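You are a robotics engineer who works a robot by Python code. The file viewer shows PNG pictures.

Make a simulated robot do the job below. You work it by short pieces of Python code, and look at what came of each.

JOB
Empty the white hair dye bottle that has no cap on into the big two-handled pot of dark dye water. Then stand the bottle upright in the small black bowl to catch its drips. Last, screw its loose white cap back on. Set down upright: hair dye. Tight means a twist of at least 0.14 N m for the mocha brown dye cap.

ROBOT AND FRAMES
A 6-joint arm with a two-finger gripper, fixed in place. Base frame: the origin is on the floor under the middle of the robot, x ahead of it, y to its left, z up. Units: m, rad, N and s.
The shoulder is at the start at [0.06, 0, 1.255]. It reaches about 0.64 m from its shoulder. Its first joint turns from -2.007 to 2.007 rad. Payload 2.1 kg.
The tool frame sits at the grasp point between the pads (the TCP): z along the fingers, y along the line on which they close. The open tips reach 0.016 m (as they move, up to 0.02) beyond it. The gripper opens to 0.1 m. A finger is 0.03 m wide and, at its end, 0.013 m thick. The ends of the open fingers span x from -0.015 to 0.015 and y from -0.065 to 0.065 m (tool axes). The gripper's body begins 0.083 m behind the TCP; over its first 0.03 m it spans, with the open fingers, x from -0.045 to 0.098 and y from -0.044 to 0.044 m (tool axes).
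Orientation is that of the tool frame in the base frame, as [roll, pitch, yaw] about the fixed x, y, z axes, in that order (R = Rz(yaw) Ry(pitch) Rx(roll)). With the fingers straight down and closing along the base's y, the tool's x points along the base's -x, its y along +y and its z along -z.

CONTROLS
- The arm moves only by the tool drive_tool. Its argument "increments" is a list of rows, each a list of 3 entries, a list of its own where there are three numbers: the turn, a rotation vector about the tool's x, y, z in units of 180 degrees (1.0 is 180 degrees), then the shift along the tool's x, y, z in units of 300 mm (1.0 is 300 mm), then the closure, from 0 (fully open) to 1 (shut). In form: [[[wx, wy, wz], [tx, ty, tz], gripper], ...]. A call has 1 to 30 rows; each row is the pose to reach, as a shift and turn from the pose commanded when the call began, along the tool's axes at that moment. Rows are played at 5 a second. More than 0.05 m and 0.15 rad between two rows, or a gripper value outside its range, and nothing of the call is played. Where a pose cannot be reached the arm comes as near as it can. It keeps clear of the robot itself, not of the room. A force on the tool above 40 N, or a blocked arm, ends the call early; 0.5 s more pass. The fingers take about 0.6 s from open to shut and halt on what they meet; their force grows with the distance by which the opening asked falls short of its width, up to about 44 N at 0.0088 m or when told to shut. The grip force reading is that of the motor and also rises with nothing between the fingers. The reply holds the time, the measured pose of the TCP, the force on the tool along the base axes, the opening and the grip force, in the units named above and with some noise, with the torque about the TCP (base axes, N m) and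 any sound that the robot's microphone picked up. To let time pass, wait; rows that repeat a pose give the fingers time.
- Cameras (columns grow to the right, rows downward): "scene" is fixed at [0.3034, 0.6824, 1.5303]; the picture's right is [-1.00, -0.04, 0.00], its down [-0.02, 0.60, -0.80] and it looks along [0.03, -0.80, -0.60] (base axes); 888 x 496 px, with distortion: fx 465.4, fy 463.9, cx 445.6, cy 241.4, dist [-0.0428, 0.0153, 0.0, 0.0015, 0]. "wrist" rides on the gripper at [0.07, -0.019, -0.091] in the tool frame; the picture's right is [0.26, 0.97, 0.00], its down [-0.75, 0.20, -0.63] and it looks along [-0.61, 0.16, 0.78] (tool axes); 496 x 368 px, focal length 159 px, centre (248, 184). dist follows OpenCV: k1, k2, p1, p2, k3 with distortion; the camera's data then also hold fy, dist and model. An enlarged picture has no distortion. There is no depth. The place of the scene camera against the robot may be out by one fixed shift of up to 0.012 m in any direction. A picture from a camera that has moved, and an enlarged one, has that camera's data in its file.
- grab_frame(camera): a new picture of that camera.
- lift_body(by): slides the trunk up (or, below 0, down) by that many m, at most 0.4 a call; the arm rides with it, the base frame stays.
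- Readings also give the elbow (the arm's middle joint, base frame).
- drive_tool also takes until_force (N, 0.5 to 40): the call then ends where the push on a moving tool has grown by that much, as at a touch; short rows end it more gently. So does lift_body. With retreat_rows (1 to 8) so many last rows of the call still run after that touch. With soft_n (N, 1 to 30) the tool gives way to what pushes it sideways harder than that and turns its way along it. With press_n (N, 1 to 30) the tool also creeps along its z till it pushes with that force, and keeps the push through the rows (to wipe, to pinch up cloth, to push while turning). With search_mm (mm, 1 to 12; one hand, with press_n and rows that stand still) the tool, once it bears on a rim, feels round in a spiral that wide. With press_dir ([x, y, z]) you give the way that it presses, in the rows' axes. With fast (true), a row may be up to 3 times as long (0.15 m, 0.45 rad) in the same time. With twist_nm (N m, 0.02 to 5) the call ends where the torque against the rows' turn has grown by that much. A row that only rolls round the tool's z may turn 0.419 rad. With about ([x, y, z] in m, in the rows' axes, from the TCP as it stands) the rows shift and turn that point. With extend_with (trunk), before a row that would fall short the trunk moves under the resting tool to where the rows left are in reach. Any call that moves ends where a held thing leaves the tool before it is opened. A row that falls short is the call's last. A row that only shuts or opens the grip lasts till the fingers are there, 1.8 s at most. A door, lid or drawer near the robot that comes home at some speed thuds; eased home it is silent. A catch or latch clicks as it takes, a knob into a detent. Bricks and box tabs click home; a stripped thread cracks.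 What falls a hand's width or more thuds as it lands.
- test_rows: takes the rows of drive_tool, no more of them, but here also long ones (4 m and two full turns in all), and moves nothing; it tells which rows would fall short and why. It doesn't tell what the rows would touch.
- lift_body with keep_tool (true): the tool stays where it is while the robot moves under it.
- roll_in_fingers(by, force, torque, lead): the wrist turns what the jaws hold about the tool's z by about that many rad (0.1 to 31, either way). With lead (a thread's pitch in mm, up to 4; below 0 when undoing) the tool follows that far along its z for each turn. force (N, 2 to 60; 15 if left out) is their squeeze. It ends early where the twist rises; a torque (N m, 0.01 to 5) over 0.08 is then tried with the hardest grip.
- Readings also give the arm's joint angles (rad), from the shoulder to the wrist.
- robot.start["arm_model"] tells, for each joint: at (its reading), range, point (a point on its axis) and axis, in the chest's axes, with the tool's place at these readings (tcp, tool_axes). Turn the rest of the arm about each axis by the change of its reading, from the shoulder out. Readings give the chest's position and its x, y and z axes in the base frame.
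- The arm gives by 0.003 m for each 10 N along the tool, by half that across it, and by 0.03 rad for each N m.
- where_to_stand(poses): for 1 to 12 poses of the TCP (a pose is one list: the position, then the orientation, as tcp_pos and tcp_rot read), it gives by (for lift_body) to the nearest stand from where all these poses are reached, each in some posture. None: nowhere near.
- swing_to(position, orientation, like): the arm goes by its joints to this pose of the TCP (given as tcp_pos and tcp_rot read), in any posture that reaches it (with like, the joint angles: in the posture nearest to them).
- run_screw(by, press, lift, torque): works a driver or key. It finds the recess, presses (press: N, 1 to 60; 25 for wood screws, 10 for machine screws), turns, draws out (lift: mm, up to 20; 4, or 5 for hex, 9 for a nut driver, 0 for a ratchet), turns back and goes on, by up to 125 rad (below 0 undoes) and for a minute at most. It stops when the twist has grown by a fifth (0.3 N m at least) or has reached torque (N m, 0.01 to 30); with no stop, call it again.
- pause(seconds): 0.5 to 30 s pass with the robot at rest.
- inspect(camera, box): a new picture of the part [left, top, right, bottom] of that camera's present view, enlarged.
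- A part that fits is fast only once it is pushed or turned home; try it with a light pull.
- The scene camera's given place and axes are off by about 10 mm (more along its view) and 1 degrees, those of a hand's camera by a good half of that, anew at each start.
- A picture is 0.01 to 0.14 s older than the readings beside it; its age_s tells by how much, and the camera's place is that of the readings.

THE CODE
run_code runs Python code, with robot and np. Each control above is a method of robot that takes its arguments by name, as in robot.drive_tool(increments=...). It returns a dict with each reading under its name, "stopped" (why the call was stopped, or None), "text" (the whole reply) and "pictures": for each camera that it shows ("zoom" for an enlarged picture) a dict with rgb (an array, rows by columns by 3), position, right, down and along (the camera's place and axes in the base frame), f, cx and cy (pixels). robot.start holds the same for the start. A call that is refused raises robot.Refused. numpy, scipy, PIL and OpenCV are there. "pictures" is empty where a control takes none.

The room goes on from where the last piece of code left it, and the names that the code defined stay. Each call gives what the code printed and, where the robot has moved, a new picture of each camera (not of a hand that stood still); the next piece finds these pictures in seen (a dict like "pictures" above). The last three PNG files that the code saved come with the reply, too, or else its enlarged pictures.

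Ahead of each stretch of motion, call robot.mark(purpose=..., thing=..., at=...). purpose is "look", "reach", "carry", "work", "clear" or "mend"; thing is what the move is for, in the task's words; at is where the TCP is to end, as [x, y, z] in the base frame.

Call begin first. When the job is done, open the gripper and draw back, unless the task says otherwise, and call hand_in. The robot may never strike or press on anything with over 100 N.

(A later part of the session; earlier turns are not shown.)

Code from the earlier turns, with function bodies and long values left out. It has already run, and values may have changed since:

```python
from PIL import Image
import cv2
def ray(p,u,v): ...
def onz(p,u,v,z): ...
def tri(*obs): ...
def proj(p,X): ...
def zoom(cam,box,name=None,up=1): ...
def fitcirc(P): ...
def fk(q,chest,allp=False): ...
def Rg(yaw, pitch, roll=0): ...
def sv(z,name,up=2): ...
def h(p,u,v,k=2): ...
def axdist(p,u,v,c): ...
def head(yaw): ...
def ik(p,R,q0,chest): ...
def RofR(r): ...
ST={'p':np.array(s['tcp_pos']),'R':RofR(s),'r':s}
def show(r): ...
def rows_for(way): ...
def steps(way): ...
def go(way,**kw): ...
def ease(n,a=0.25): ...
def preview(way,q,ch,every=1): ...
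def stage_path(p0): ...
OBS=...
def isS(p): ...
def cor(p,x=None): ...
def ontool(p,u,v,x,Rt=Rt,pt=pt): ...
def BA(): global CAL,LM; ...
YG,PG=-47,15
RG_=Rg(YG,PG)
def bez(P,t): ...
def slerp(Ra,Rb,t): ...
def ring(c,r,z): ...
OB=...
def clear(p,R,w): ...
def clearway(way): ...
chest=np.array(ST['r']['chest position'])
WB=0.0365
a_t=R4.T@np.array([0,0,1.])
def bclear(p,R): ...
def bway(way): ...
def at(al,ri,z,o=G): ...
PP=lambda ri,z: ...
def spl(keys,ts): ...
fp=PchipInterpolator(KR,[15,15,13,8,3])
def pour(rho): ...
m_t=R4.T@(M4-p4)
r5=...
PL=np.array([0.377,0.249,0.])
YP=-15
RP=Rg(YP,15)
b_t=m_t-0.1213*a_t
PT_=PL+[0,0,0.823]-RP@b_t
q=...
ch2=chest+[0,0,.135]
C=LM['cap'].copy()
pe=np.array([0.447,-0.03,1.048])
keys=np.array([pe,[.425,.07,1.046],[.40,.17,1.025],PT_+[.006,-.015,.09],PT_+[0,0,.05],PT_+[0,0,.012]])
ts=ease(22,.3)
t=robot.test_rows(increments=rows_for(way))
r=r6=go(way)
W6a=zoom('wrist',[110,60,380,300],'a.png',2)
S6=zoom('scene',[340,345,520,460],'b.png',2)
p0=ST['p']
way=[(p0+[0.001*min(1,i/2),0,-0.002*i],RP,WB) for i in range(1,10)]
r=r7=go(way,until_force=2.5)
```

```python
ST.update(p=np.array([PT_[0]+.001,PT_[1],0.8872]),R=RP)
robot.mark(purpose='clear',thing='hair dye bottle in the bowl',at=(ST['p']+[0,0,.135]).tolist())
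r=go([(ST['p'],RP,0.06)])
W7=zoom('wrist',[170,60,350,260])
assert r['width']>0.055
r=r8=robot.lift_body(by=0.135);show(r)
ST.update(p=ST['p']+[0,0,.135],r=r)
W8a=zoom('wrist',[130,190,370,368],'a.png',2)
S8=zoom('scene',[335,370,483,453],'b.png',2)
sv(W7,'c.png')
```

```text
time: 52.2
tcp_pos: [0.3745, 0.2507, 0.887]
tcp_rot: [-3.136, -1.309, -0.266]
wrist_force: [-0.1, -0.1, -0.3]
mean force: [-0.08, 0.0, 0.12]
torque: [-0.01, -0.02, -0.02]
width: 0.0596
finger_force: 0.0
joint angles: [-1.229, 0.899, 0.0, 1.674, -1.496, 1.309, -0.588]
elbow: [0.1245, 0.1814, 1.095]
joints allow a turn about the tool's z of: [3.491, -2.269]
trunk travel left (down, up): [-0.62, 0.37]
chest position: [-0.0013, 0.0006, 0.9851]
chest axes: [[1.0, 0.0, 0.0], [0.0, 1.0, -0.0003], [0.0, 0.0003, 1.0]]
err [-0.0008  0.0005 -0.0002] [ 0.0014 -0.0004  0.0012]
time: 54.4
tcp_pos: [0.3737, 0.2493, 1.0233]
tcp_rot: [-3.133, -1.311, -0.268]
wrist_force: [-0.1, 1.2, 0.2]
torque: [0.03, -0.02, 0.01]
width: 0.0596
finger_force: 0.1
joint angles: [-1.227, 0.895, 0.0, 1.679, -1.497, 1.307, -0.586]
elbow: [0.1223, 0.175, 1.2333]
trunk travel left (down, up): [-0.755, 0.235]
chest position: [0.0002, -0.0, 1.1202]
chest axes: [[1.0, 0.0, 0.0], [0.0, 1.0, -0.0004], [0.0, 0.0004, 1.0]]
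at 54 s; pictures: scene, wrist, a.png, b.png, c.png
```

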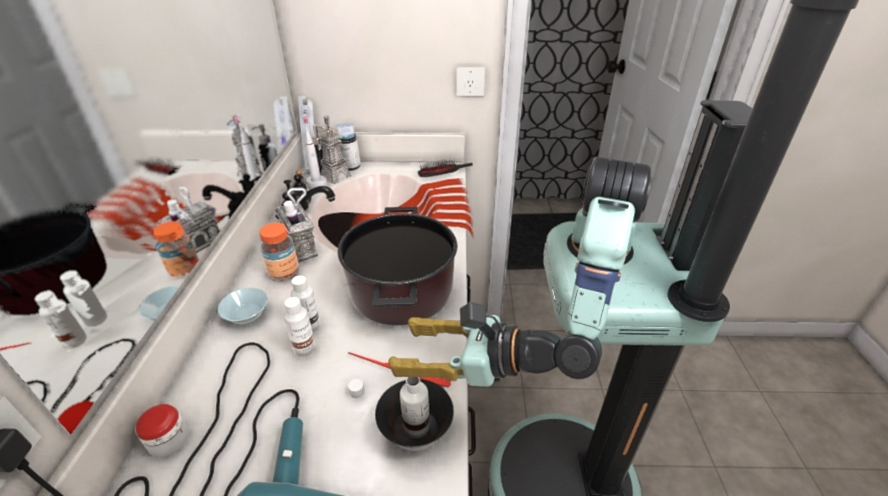

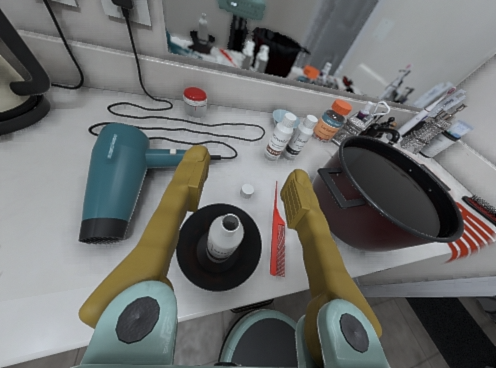

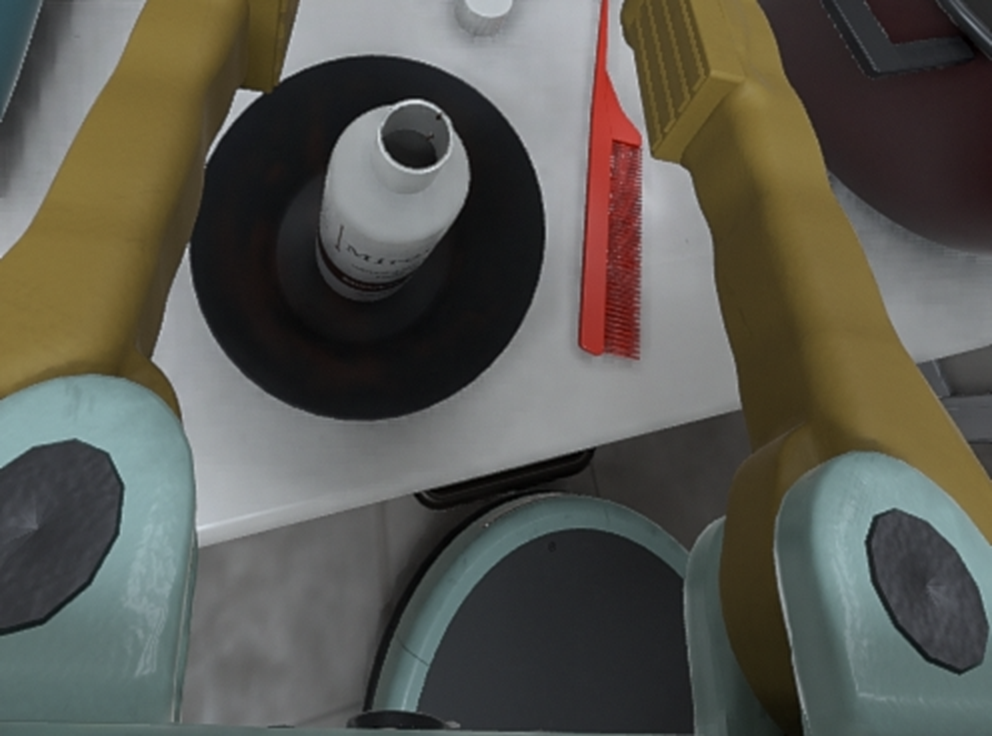

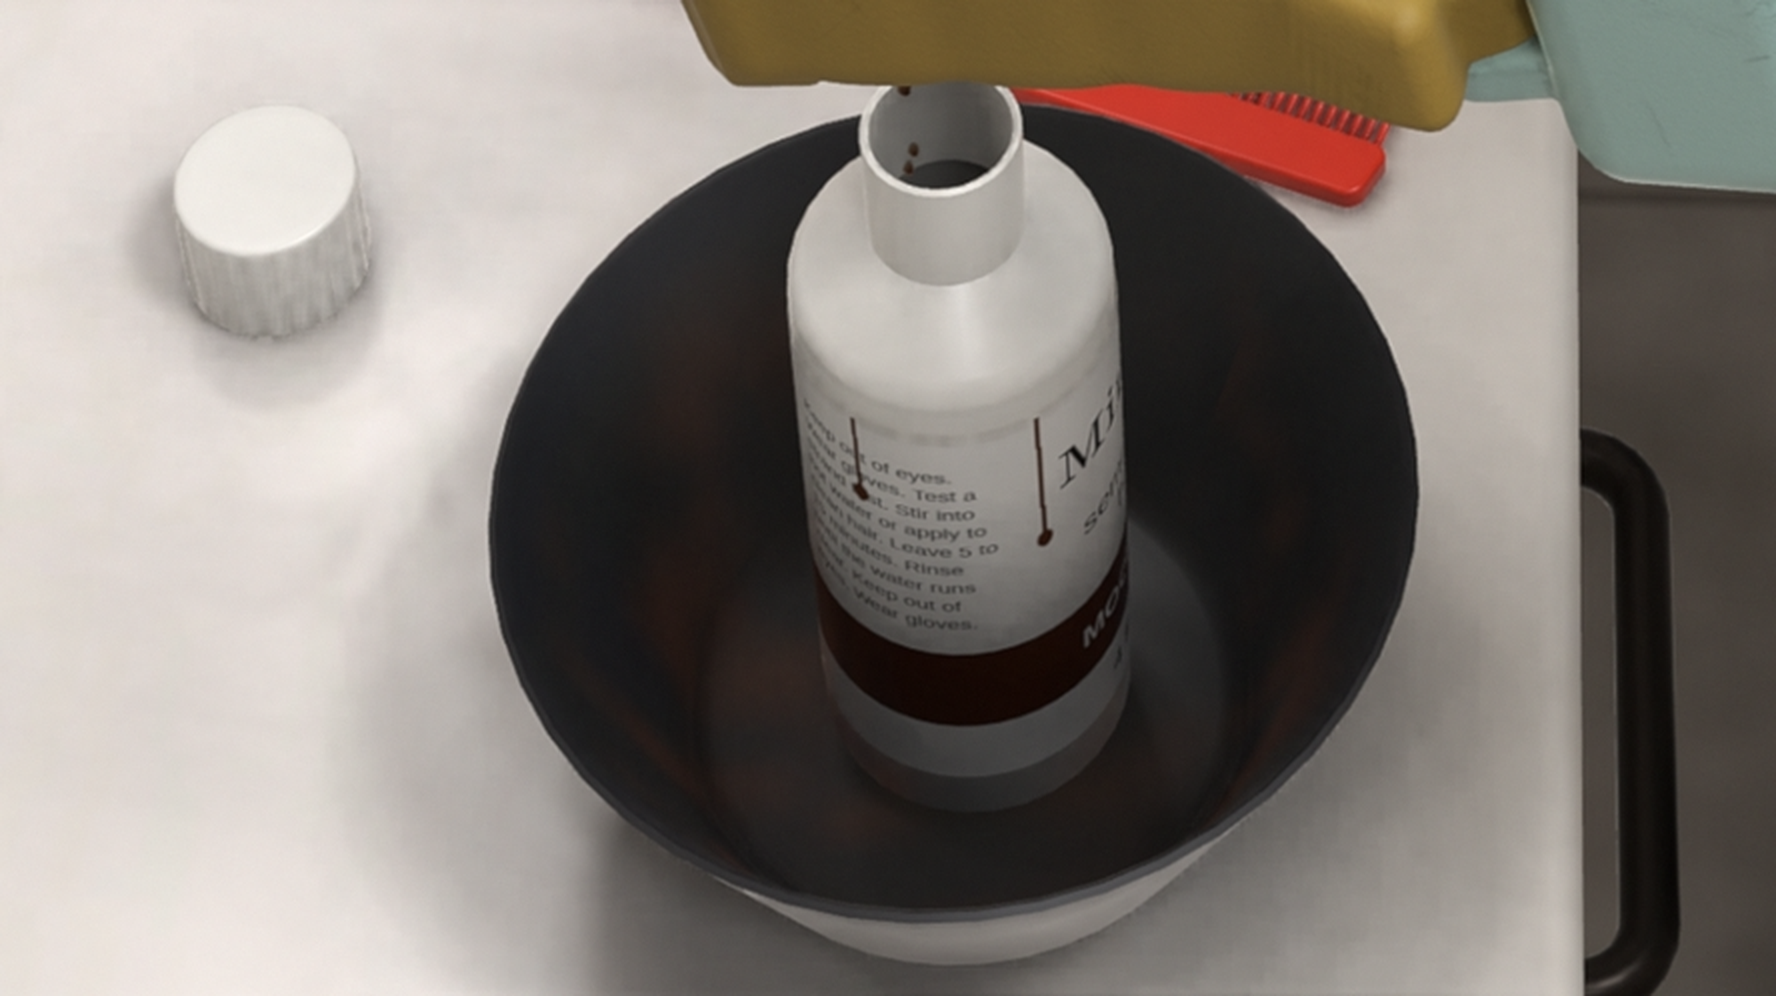

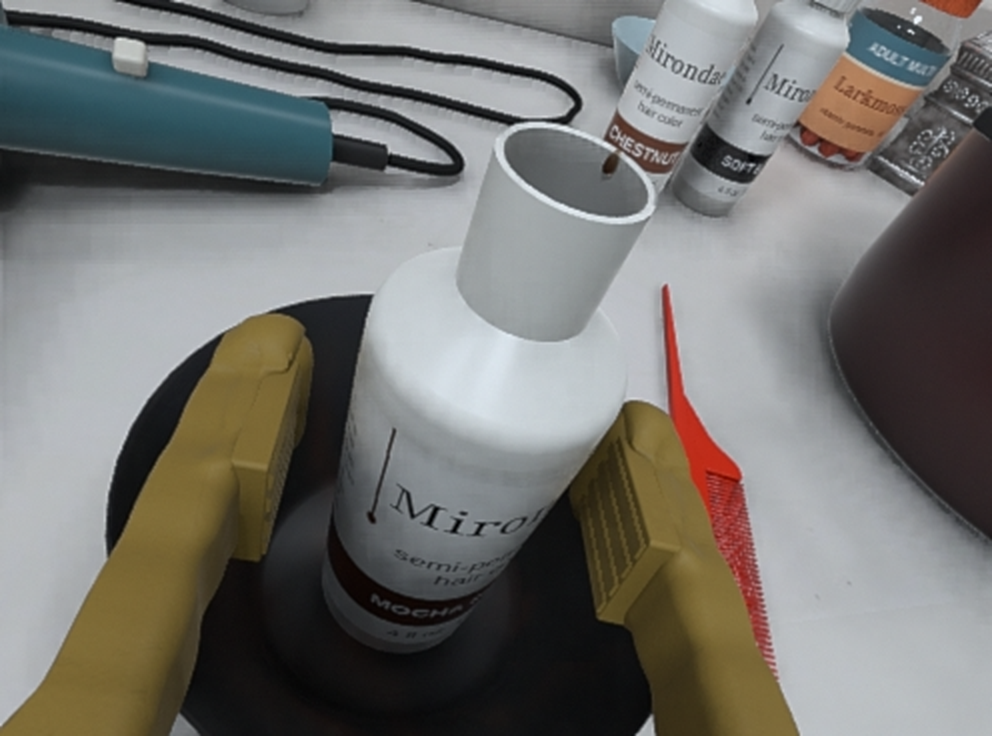

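```python
MO,e=tri((cor(W7),575/2,173/2),(cor(W8a),415/2,136/2),(cor(S8),941/2,131/2));print('mouth',MO,e)
OB['bottle']=np.vstack([ring(MO,.0212,z) for z in np.arange(.83,.922,.005)]+[ring(MO,.0105,z) for z in (.925,.935,.945)])
chest=np.array(r8['chest position'])
YC,PC=6,75
RC=Rg(YC,PC)
GC=np.r_[C[:2],0.8325]-0.0135*RC[:,2];print(GC)
preC=GC+[0,0,.03]
p0,R0=ST['p'],ST['R']
way=[(bez([p0,[.45,.21,1.02],preC+[0,0,.06],preC],t),slerp(R0,RC,min(1,t/.8)),0.06+(0.042-0.06)*t) for t in ease(18,.3)]
print(clearway(way),steps(way));preview(way,r8['joint angles'],chest,3)
t=robot.test_rows(increments=rows_for(way+[(GC,RC,.04)]));print(t['text'])
assert 'every row' in t['text'] and min(clearway(way).values())>.01
robot.mark(purpose='reach',thing='loose white cap',at=GC.tolist())
r=r9=go(way)
W9a=zoom('wrist',[170,90,330,230],'a.png',2)
S9=zoom('scene',[295,335,443,418],'b.png',2)
```

```text
mouth [0.3777 0.2483 0.9436] [0.0006, 0.0008, 0.0007]
[0.4847 0.1806 0.8455]
{'pot': np.float64(0.0903), 'handle': np.float64(0.0478), 'ches': np.float64(0.0958), 'blk': np.float64(0.1382), 'bowl': np.float64(0.0315), 'cap': np.float64(0.0159), 'bottle': np.float64(0.0482)} (np.float64(0.01751449200393853), 0.10950629548383144)
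0 [0.377 0.249 1.022] [-1.22  0.89  0.    1.67 -1.5   1.29 -0.6 ] 0.0 [0.172 0.304 1.081]
3 [0.4   0.236 1.018] [-1.1   0.78  0.    1.75 -1.52  1.09 -0.71] 0.0 [0.204 0.281 1.107]
6 [0.438 0.214 0.995] [-0.84  0.69  0.    1.72 -1.38  0.7  -1.1 ] 0.0 [0.273 0.238 1.138]
9 [0.466 0.195 0.956] [-0.61  0.81  0.    1.45 -0.68  0.54 -2.02] 0.0 [0.351 0.201 1.144]
12 [0.481 0.183 0.91 ] [-0.45  1.14  0.    0.88 -0.12  0.87 -2.73] 0.0 [0.425 0.177 1.123]
15 [0.485 0.181 0.881] [-0.44  1.23  0.    0.84 -0.12  0.83 -2.73] 0.0 [0.428 0.175 1.093]
17 [0.485 0.181 0.876] [-0.44  1.25  0.    0.83 -0.12  0.82 -2.73] 0.0 [0.428 0.175 1.088]
every row is in reach
time: 58.5
tcp_pos: [0.4837, 0.179, 0.8752]
tcp_rot: [3.139, -0.262, 0.107]
wrist_force: [0.7, 0.2, -0.7]
torque: [0.05, -0.04, 0.02]
width: 0.0423
finger_force: 0.0
joint angles: [-0.442, 1.246, 0.0, 0.84, -0.119, 0.815, -2.735]
elbow: [0.2539, 0.0954, 1.1633]
joints allow a turn about the tool's z of: [5.76, -0.175]
trunk travel left (down, up): [-0.755, 0.235]
chest position: [0.0003, -0.0003, 1.1201]
chest axes: [[1.0, 0.0, -0.0001], [0.0, 1.0, -0.0002], [0.0001, 0.0002, 1.0]]
err [-0.001  -0.0016 -0.0003] [-0.0025 -0.0005  0.0016]
at 58 s; pictures: scene, wrist, a.png, b.png
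```

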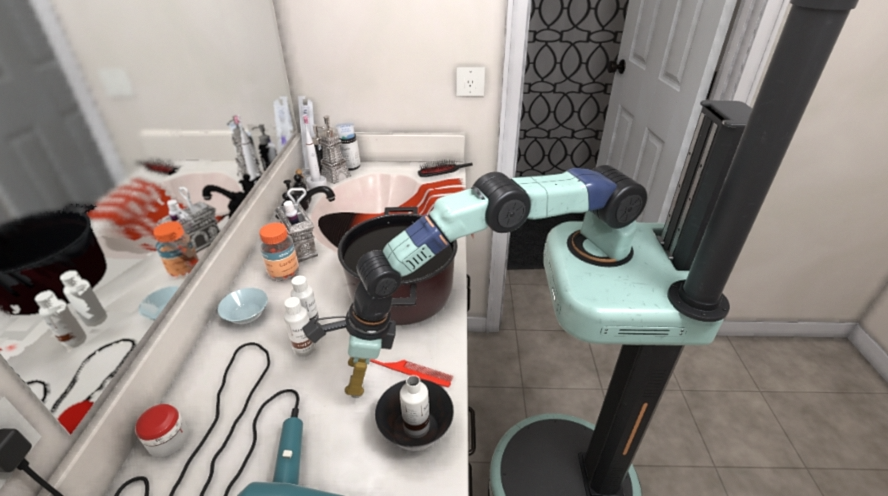

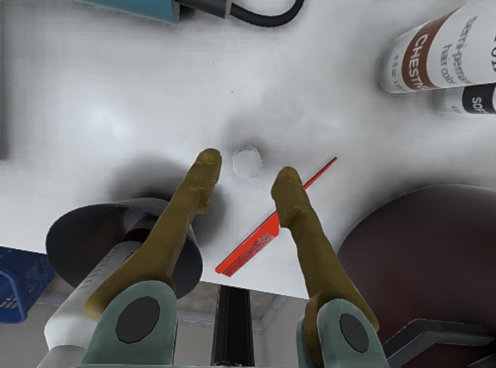

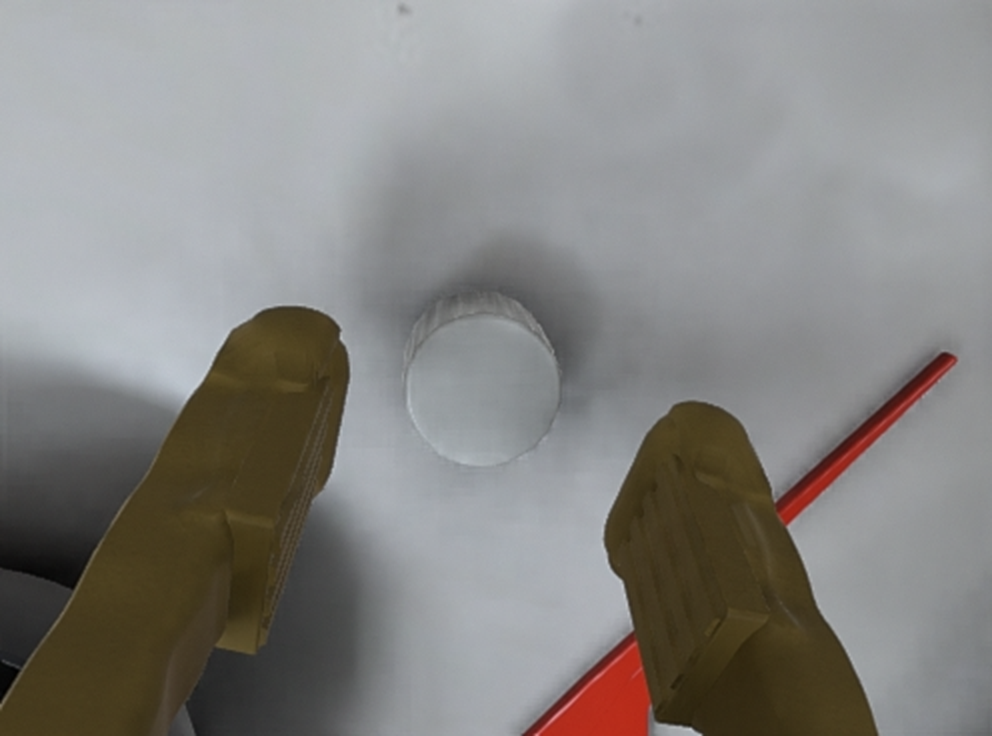

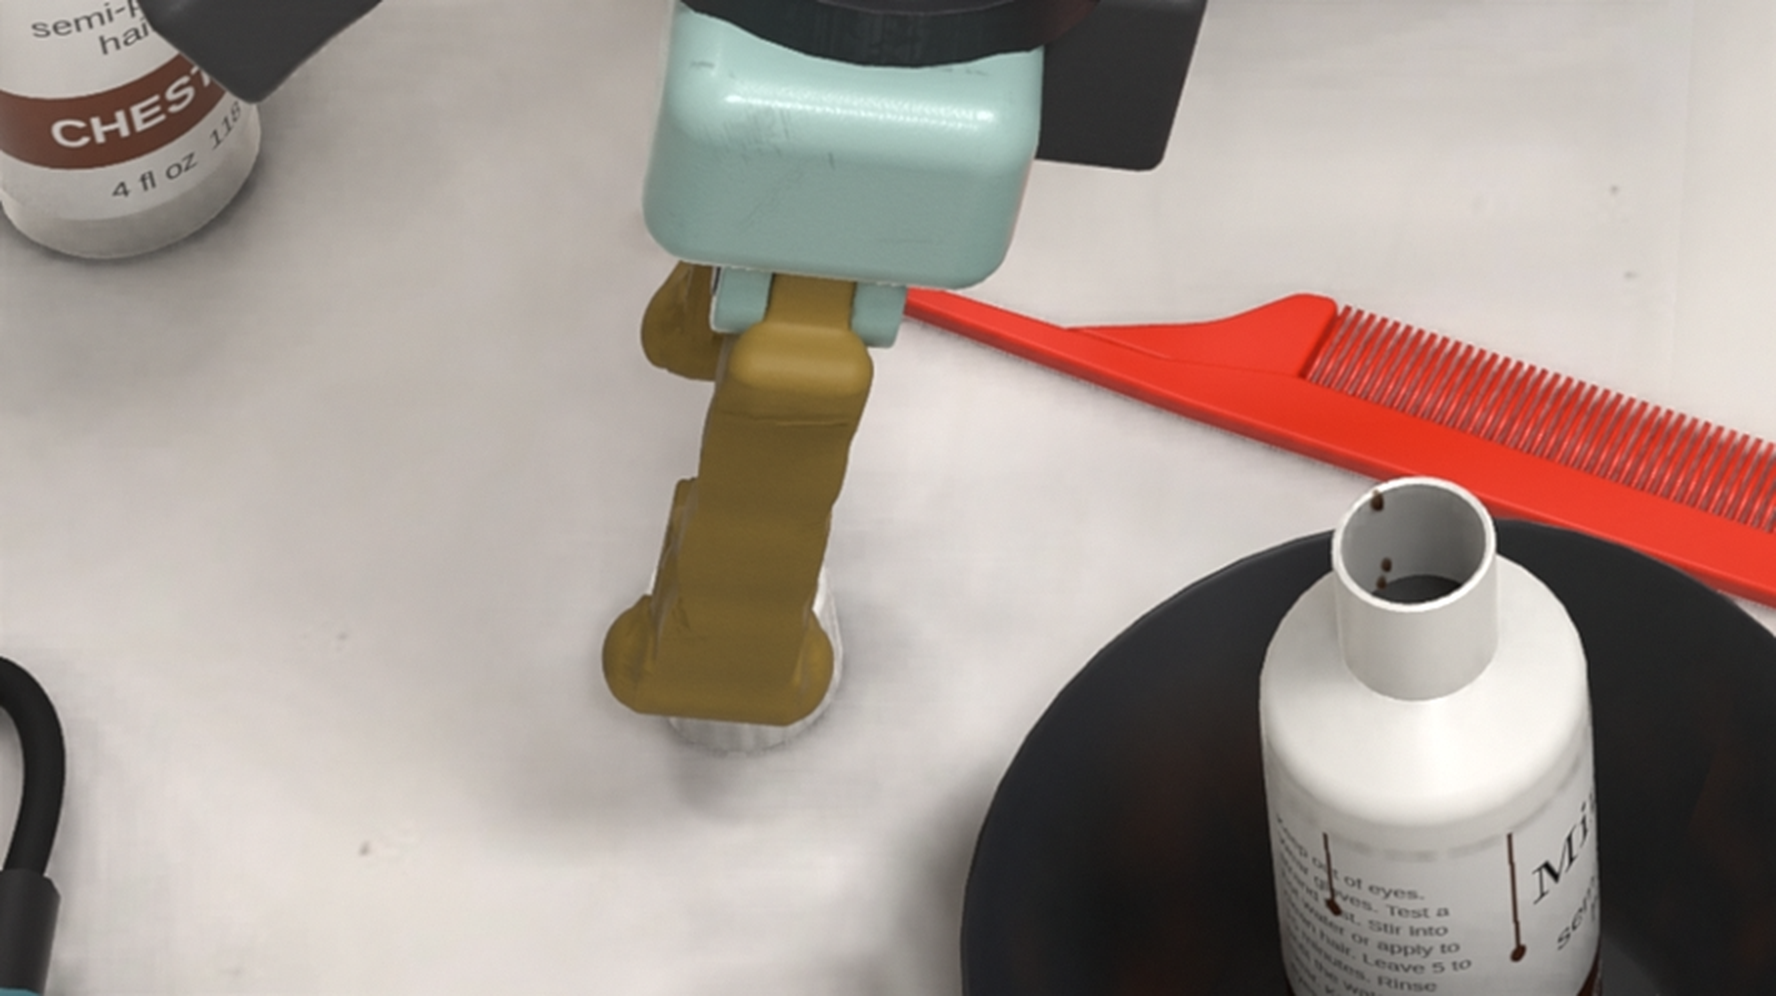

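```python
print('pred',onz(cor(W9a),483/2,390/2,C[2]),C)
OBS['cap'].append(h(W9a,483,390));OBS['sp3'].append(h(W9a,404,9));OBS['combtip'].append(h(W9a,952,357));OBS['combtip'].append(h(W7,665,285))
OBS['root'].append(h(W8a,611,141));OBS['tooth'].append(h(W8a,640,359));OBS['sp1'].append(h(W7,848,582));OBS['sp2'].append(h(W8a,687,241))
OBS['mouth2']=[h(W7,575,173),h(W8a,415,136),h(S9,1414,544)]
OBS['dot2']=[h(W7,372,518),h(S9,1518,952)]
BA()
print('cap r',fitcirc([onz(cor(W9a),u/2,v/2,LM['cap'][2]-.001) for u,v in [(405,390),(561,390),(483,467),(428,445),(540,442)]]))
```

```text
pred [0.4879 0.1798 0.8396] [0.4882 0.181  0.8396]
combtip [0.5212 0.0943 0.8234] [0.3 0.2 0.2 0.3 0.4 0.4]
tooth [0.3186 0.143  0.8236] [0.4 0.3 0.6 0.6]
root [0.4112 0.1266 0.8248] [0.1 0.6 0.3 0.7]
sp1 [0.365  0.0835 0.8202] [0.4 0.2 0.4]
sp2 [0.361  0.101  0.8202] [0.2 0.4 0.3]
sp3 [0.5391 0.2116 0.8201] [0.3 0.3 0.3 0.2]
cap [0.4885 0.1806 0.8393] [0.4 0.1 0.4 0.6 0.4]
ches [0.6086 0.0857 0.9444] [0.3 0.6 0.4]
hin [0.3988 0.0628 0.9398] [0.2 0.9 0.5]
riv1 [ 0.4178 -0.1991  0.9288] [0.3 0.3 0.2]
riv2 [ 0.4731 -0.1953  0.9286] [0.2 0.2 0.2]
hin2 [0.4555 0.0682 0.9412] [0. 0.]
mouth [0.5585 0.0507 0.942 ] [0.2 0.3 0.2]
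blk [0.6131 0.0266 0.9446] [0. 0.]
dotm [0.5579 0.0704 0.8797] [0.2 0.2 0.1]
dotb [0.6017 0.0432 0.8812] [0.2 0.3 0.2]
sp4 [0.5403 0.0106 0.8202] [0.2 0.2]
mouth2 [0.3775 0.2487 0.9448] [0.3 0.5 0.5]
dot2 [0.3655 0.2654 0.8837] [0. 0.]
sym -0.0005
sym 0.0002
sym -0.0001
sym -0.0002
cal [ 0.0204  0.0068  0.0058 -0.0132  0.0112  0.0109  0.0038 -0.0038 -0.0017
  0.0011 -0.0035  0.0038] 17.344951099981966
cap r (array([0.4875, 0.1797]), np.float64(0.013431014518691808), np.float64(9.022961222173234e-05))
at 58 s; pictures: none, as the robot has not moved
```

```python
GC=np.r_[.488,.180,0.8325]-0.0135*RC[:,2]+[.001,.0015,0]
p0=ST['p']
way=[(p0+(GC-p0)*t,RC,0.042) for t in ease(6,.35)]
r=go(way)
WC=0.020
assert not r['stopped']
r=r10=go([(GC,RC,WC)])
W10=zoom('wrist',[180,120,320,230],'a.png',2)
S10=zoom('scene',[295,335,443,418],'b.png',2)
```

```text
time: 59.9
tcp_pos: [0.4847, 0.18, 0.8455]
tcp_rot: [3.139, -0.262, 0.107]
wrist_force: [0.4, -1.0, 1.0]
torque: [0.0, 0.02, -0.01]
width: 0.0423
finger_force: 0.0
joint angles: [-0.443, 1.354, 0.0, 0.757, -0.122, 0.787, -2.73]
elbow: [0.2606, 0.0948, 1.137]
joints allow a turn about the tool's z of: [5.76, -0.175]
trunk travel left (down, up): [-0.755, 0.235]
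chest position: [0.0003, -0.0002, 1.1201]
chest axes: [[1.0, 0.0, -0.0001], [0.0, 1.0, -0.0003], [0.0001, 0.0003, 1.0]]
err [-0.0008 -0.0011 -0.    ] [-0.0025 -0.0005  0.0016]
time: 60.7
tcp_pos: [0.4847, 0.1802, 0.8454]
tcp_rot: [3.139, -0.262, 0.107]
wrist_force: [-0.5, 0.1, 0.4]
mean force: [-0.27, 0.14, -0.42]
torque: [-0.02, 0.0, 0.02]
width: 0.027
finger_force: 26.3
joint angles: [-0.443, 1.356, 0.0, 0.754, -0.122, 0.789, -2.728]
elbow: [0.2606, 0.0948, 1.137]
joints allow a turn about the tool's z of: [5.76, -0.175]
trunk travel left (down, up): [-0.755, 0.235]
chest position: [0.0003, -0.0002, 1.1201]
chest axes: [[1.0, 0.0, -0.0001], [0.0, 1.0, -0.0002], [0.0001, 0.0002, 1.0]]
err [-0.0008 -0.0009 -0.0001] [-0.0025 -0.0005  0.0016]
at 61 s; pictures: scene, wrist, a.png, b.png
```

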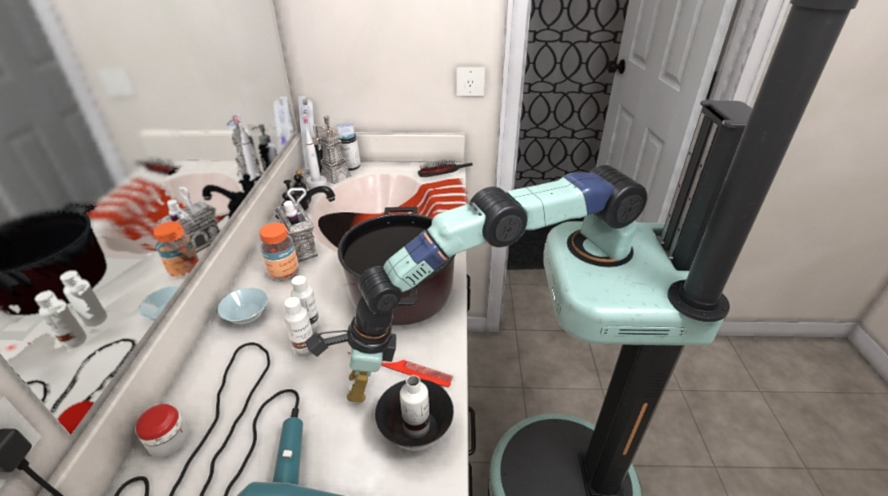

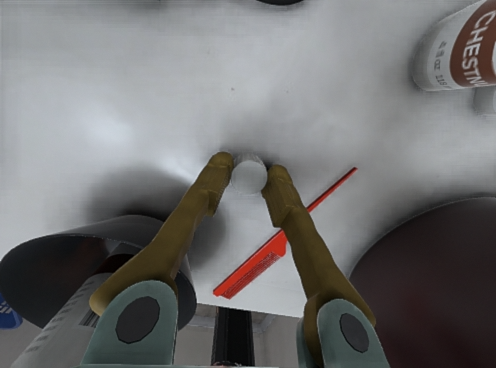

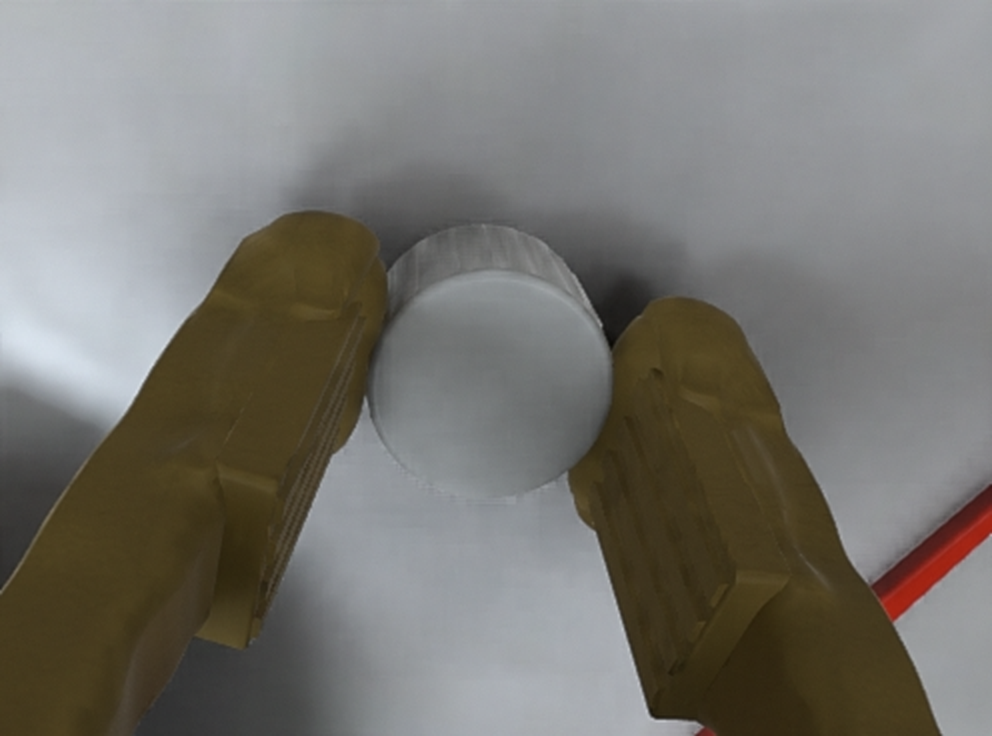

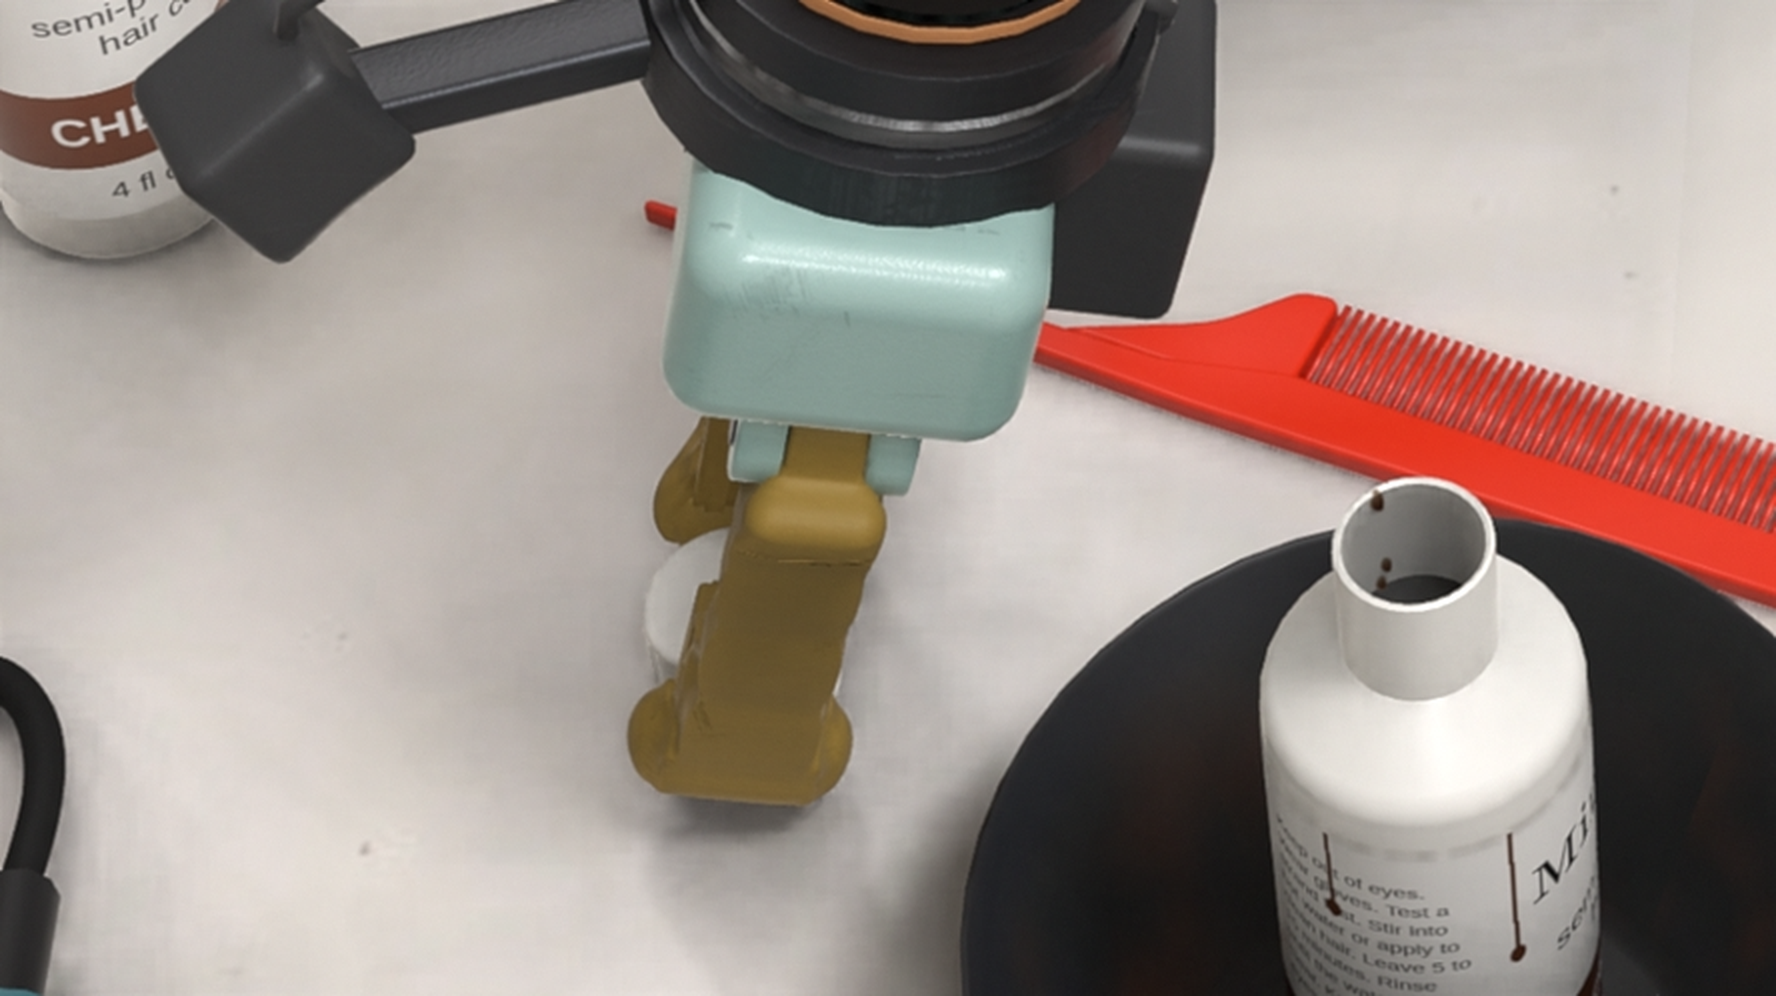

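```python
R10=RofR(r10);p10=np.array(r10['tcp_pos'])
c,rr,e=fitcirc([onz(cor(W10),u/2,v/2,0.8385) for u,v in [(369,385),(612,378),(492,498),(404,465),(570,471)]]);print(c,rr,e)
print('bottom edge',np.linalg.norm(onz(cor(W10),484/2,224/2,.8202)[:2]-c))
cb_t=R10.T@(np.r_[c,.8202]-p10);ca_t=R10.T@np.array([0,0,1.]);print(cb_t,ca_t)
MO=LM['mouth2'].copy()
YB=22;RB=Rg(YB,PC)
def capat(z,R=RB): return np.r_[MO[:2],z]-R@cb_t
hov=capat(MO[2]+0.022)+[.001,.001,0]
p0,R0=ST['p'],ST['R']
keys=np.array([p0,p0+[0,0,.03],p0+[-.015,.008,.10],hov+[.045,-.028,.004],hov+[.012,-.008,.006],hov])
ts=ease(17,.3)
way=[(p,slerp(R0,RB,t),WC) for p,t in zip(spl(keys,ts),ts)]
OB.pop('cap',None)
print(clearway(way),steps(way));preview(way,r10['joint angles'],chest,4)
t=robot.test_rows(increments=rows_for(way));print(t['text'])
assert 'every row' in t['text'] and min(clearway(way).values())>.01
robot.mark(purpose='carry',thing='white cap to the bottle',at=capat(MO[2]-.013).tolist())
r=r11=go(way)
W11=zoom('wrist',[180,110,320,220],'a.png',2)
S11=zoom('scene',[340,335,488,418],'b.png',2)
```

```text
[0.4892 0.1813] 0.013582341762208388 0.0001585835056863022
bottom edge 0.014413475534237791
[-0.0021 -0.0006  0.0255] [ 0.259   0.0025 -0.9659]
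{'pot': np.float64(0.0901), 'handle': np.float64(0.0473), 'ches': np.float64(0.095), 'blk': np.float64(0.1431), 'bowl': np.float64(0.0315), 'bottle': np.float64(0.0244)} (np.float64(0.021989722448462163), 0.02346661179152047)
0 [0.486 0.181 0.847] [-0.44  1.36  0.    0.75 -0.12  0.79 -2.73] 0.0 [0.429 0.175 1.06 ]
4 [0.484 0.182 0.894] [-0.44  1.19  0.    0.86 -0.1   0.84 -2.81] 0.0 [0.428 0.173 1.107]
8 [0.459 0.196 0.966] [-0.49  0.91  0.    1.06 -0.08  0.92 -2.87] 0.0 [0.404 0.182 1.179]
12 [0.4   0.231 0.998] [-0.64  0.68  0.    1.33 -0.1   0.87 -2.8 ] 0.0 [0.346 0.212 1.21 ]
16 [0.375 0.247 0.992] [-0.71  0.65  0.    1.44 -0.12  0.82 -2.74] 0.0 [0.322 0.226 1.204]
every row is in reach
time: 64.6
tcp_pos: [0.3734, 0.2473, 0.9935]
tcp_rot: [-3.142, -0.257, 0.38]
wrist_force: [0.7, 1.4, 0.1]
torque: [-0.01, 0.02, 0.01]
width: 0.027
finger_force: 26.0
joint angles: [-0.716, 0.637, 0.0, 1.44, -0.115, 0.824, -2.738]
elbow: [0.1751, 0.1029, 1.2791]
joints allow a turn about the tool's z of: [5.76, -0.175]
trunk travel left (down, up): [-0.755, 0.235]
chest position: [0.0001, -0.0003, 1.1201]
chest axes: [[1.0, 0.0, 0.0001], [0.0, 1.0, -0.0002], [-0.0001, 0.0002, 1.0]]
err [-0.0012 -0.0001  0.0015] [-0.0022  0.0043 -0.0041]
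at 65 s; pictures: scene, wrist, a.png, b.png
```

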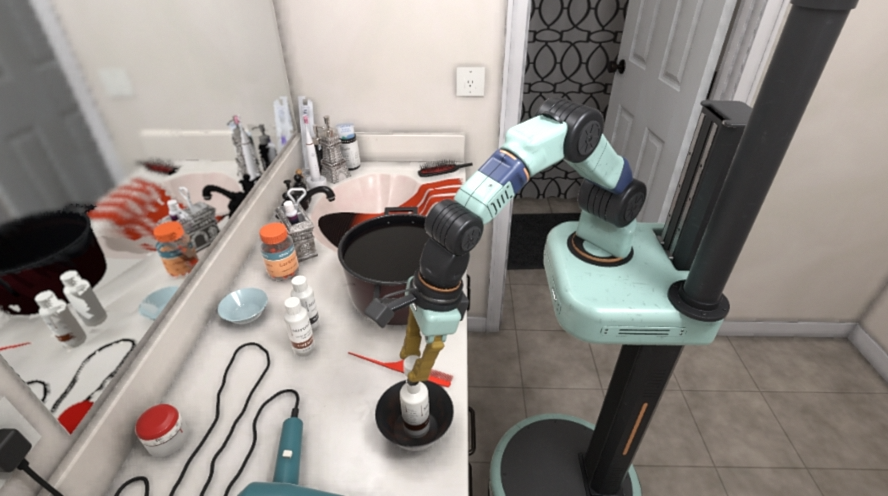

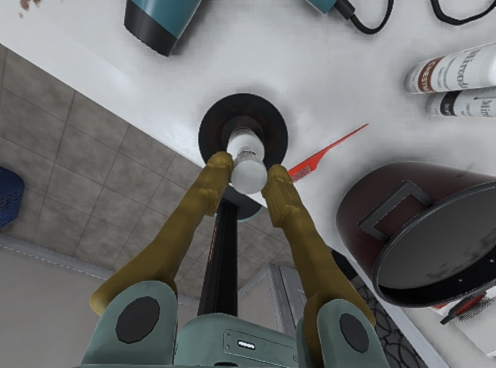

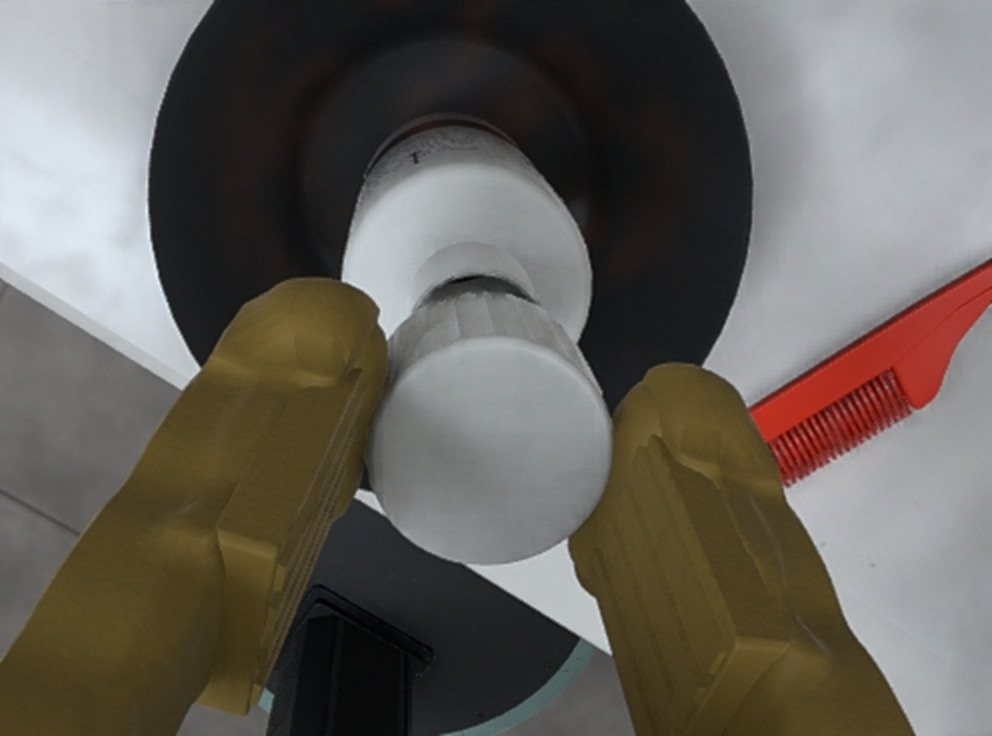

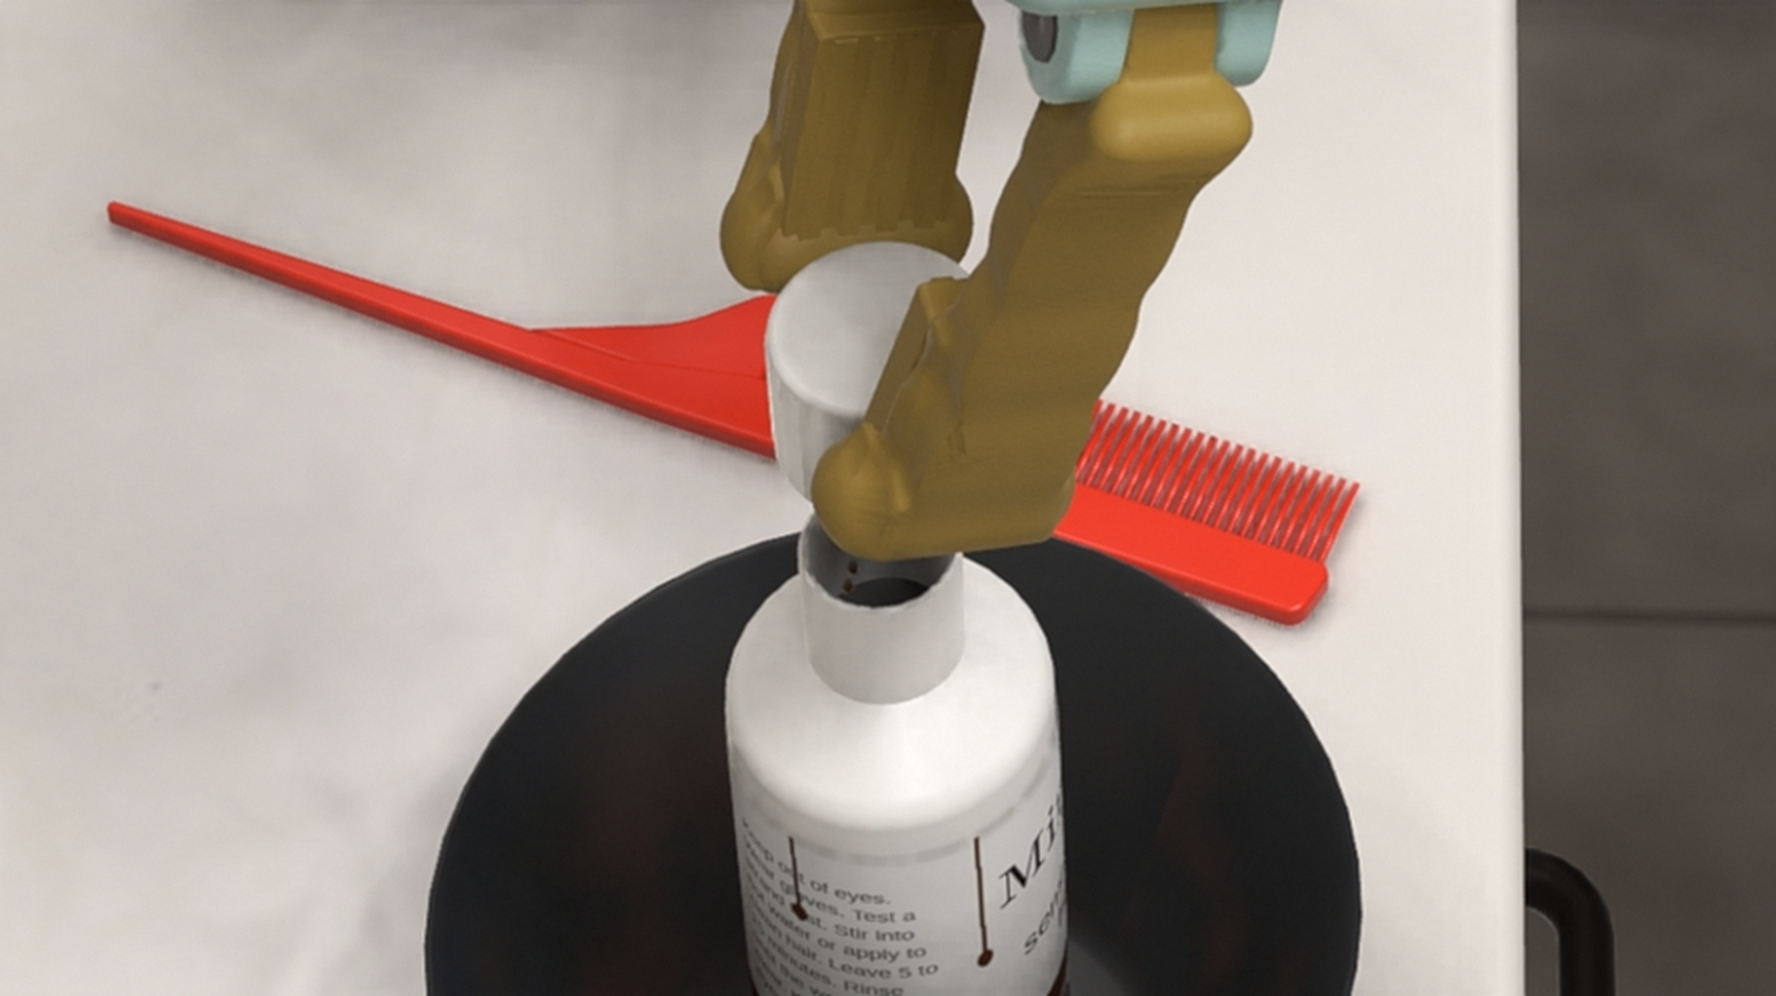

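```python
def overlay(p,circs,name,up=2,crop=None):
    im=np.array(Image.fromarray(p['rgb']).resize((p['rgb'].shape[1]*up,p['rgb'].shape[0]*up),Image.LANCZOS))
    for c,r_,col in circs:
        for u,v in proj(cor(p),ring(c,r_,c[2]))[::2]*up: cv2.circle(im,(int(round(u)),int(round(v))),1,col,-1)
    if crop: im=im[crop[1]:crop[3],crop[0]:crop[2]]
    Image.fromarray(im).save(name)
R11=RofR(r11);p11=np.array(r11['tcp_pos']);cb=p11+R11@cb_t;print(cb,MO,R11@ca_t)
ct=cb+0.0185*(R11@ca_t)
circs=[(MO,.0102,(255,0,0)),(MO-[0,0,.018],.0102,(255,160,0)),(cb,.0136,(0,0,255)),(ct,.0136,(0,200,0))]
W11z=zoom('wrist',[207,135,290,197])
overlay(W11z,circs,'a.png',2);overlay(S11,circs,'b.png',4,[1300,400,2300,1500])
sv(W11z,'c.png')
```

```text
[0.3773 0.2495 0.9683] [0.3775 0.2487 0.9448] [ 0.0054 -0.0001  1.    ]
at 65 s; pictures: a.png, b.png, c.png
```

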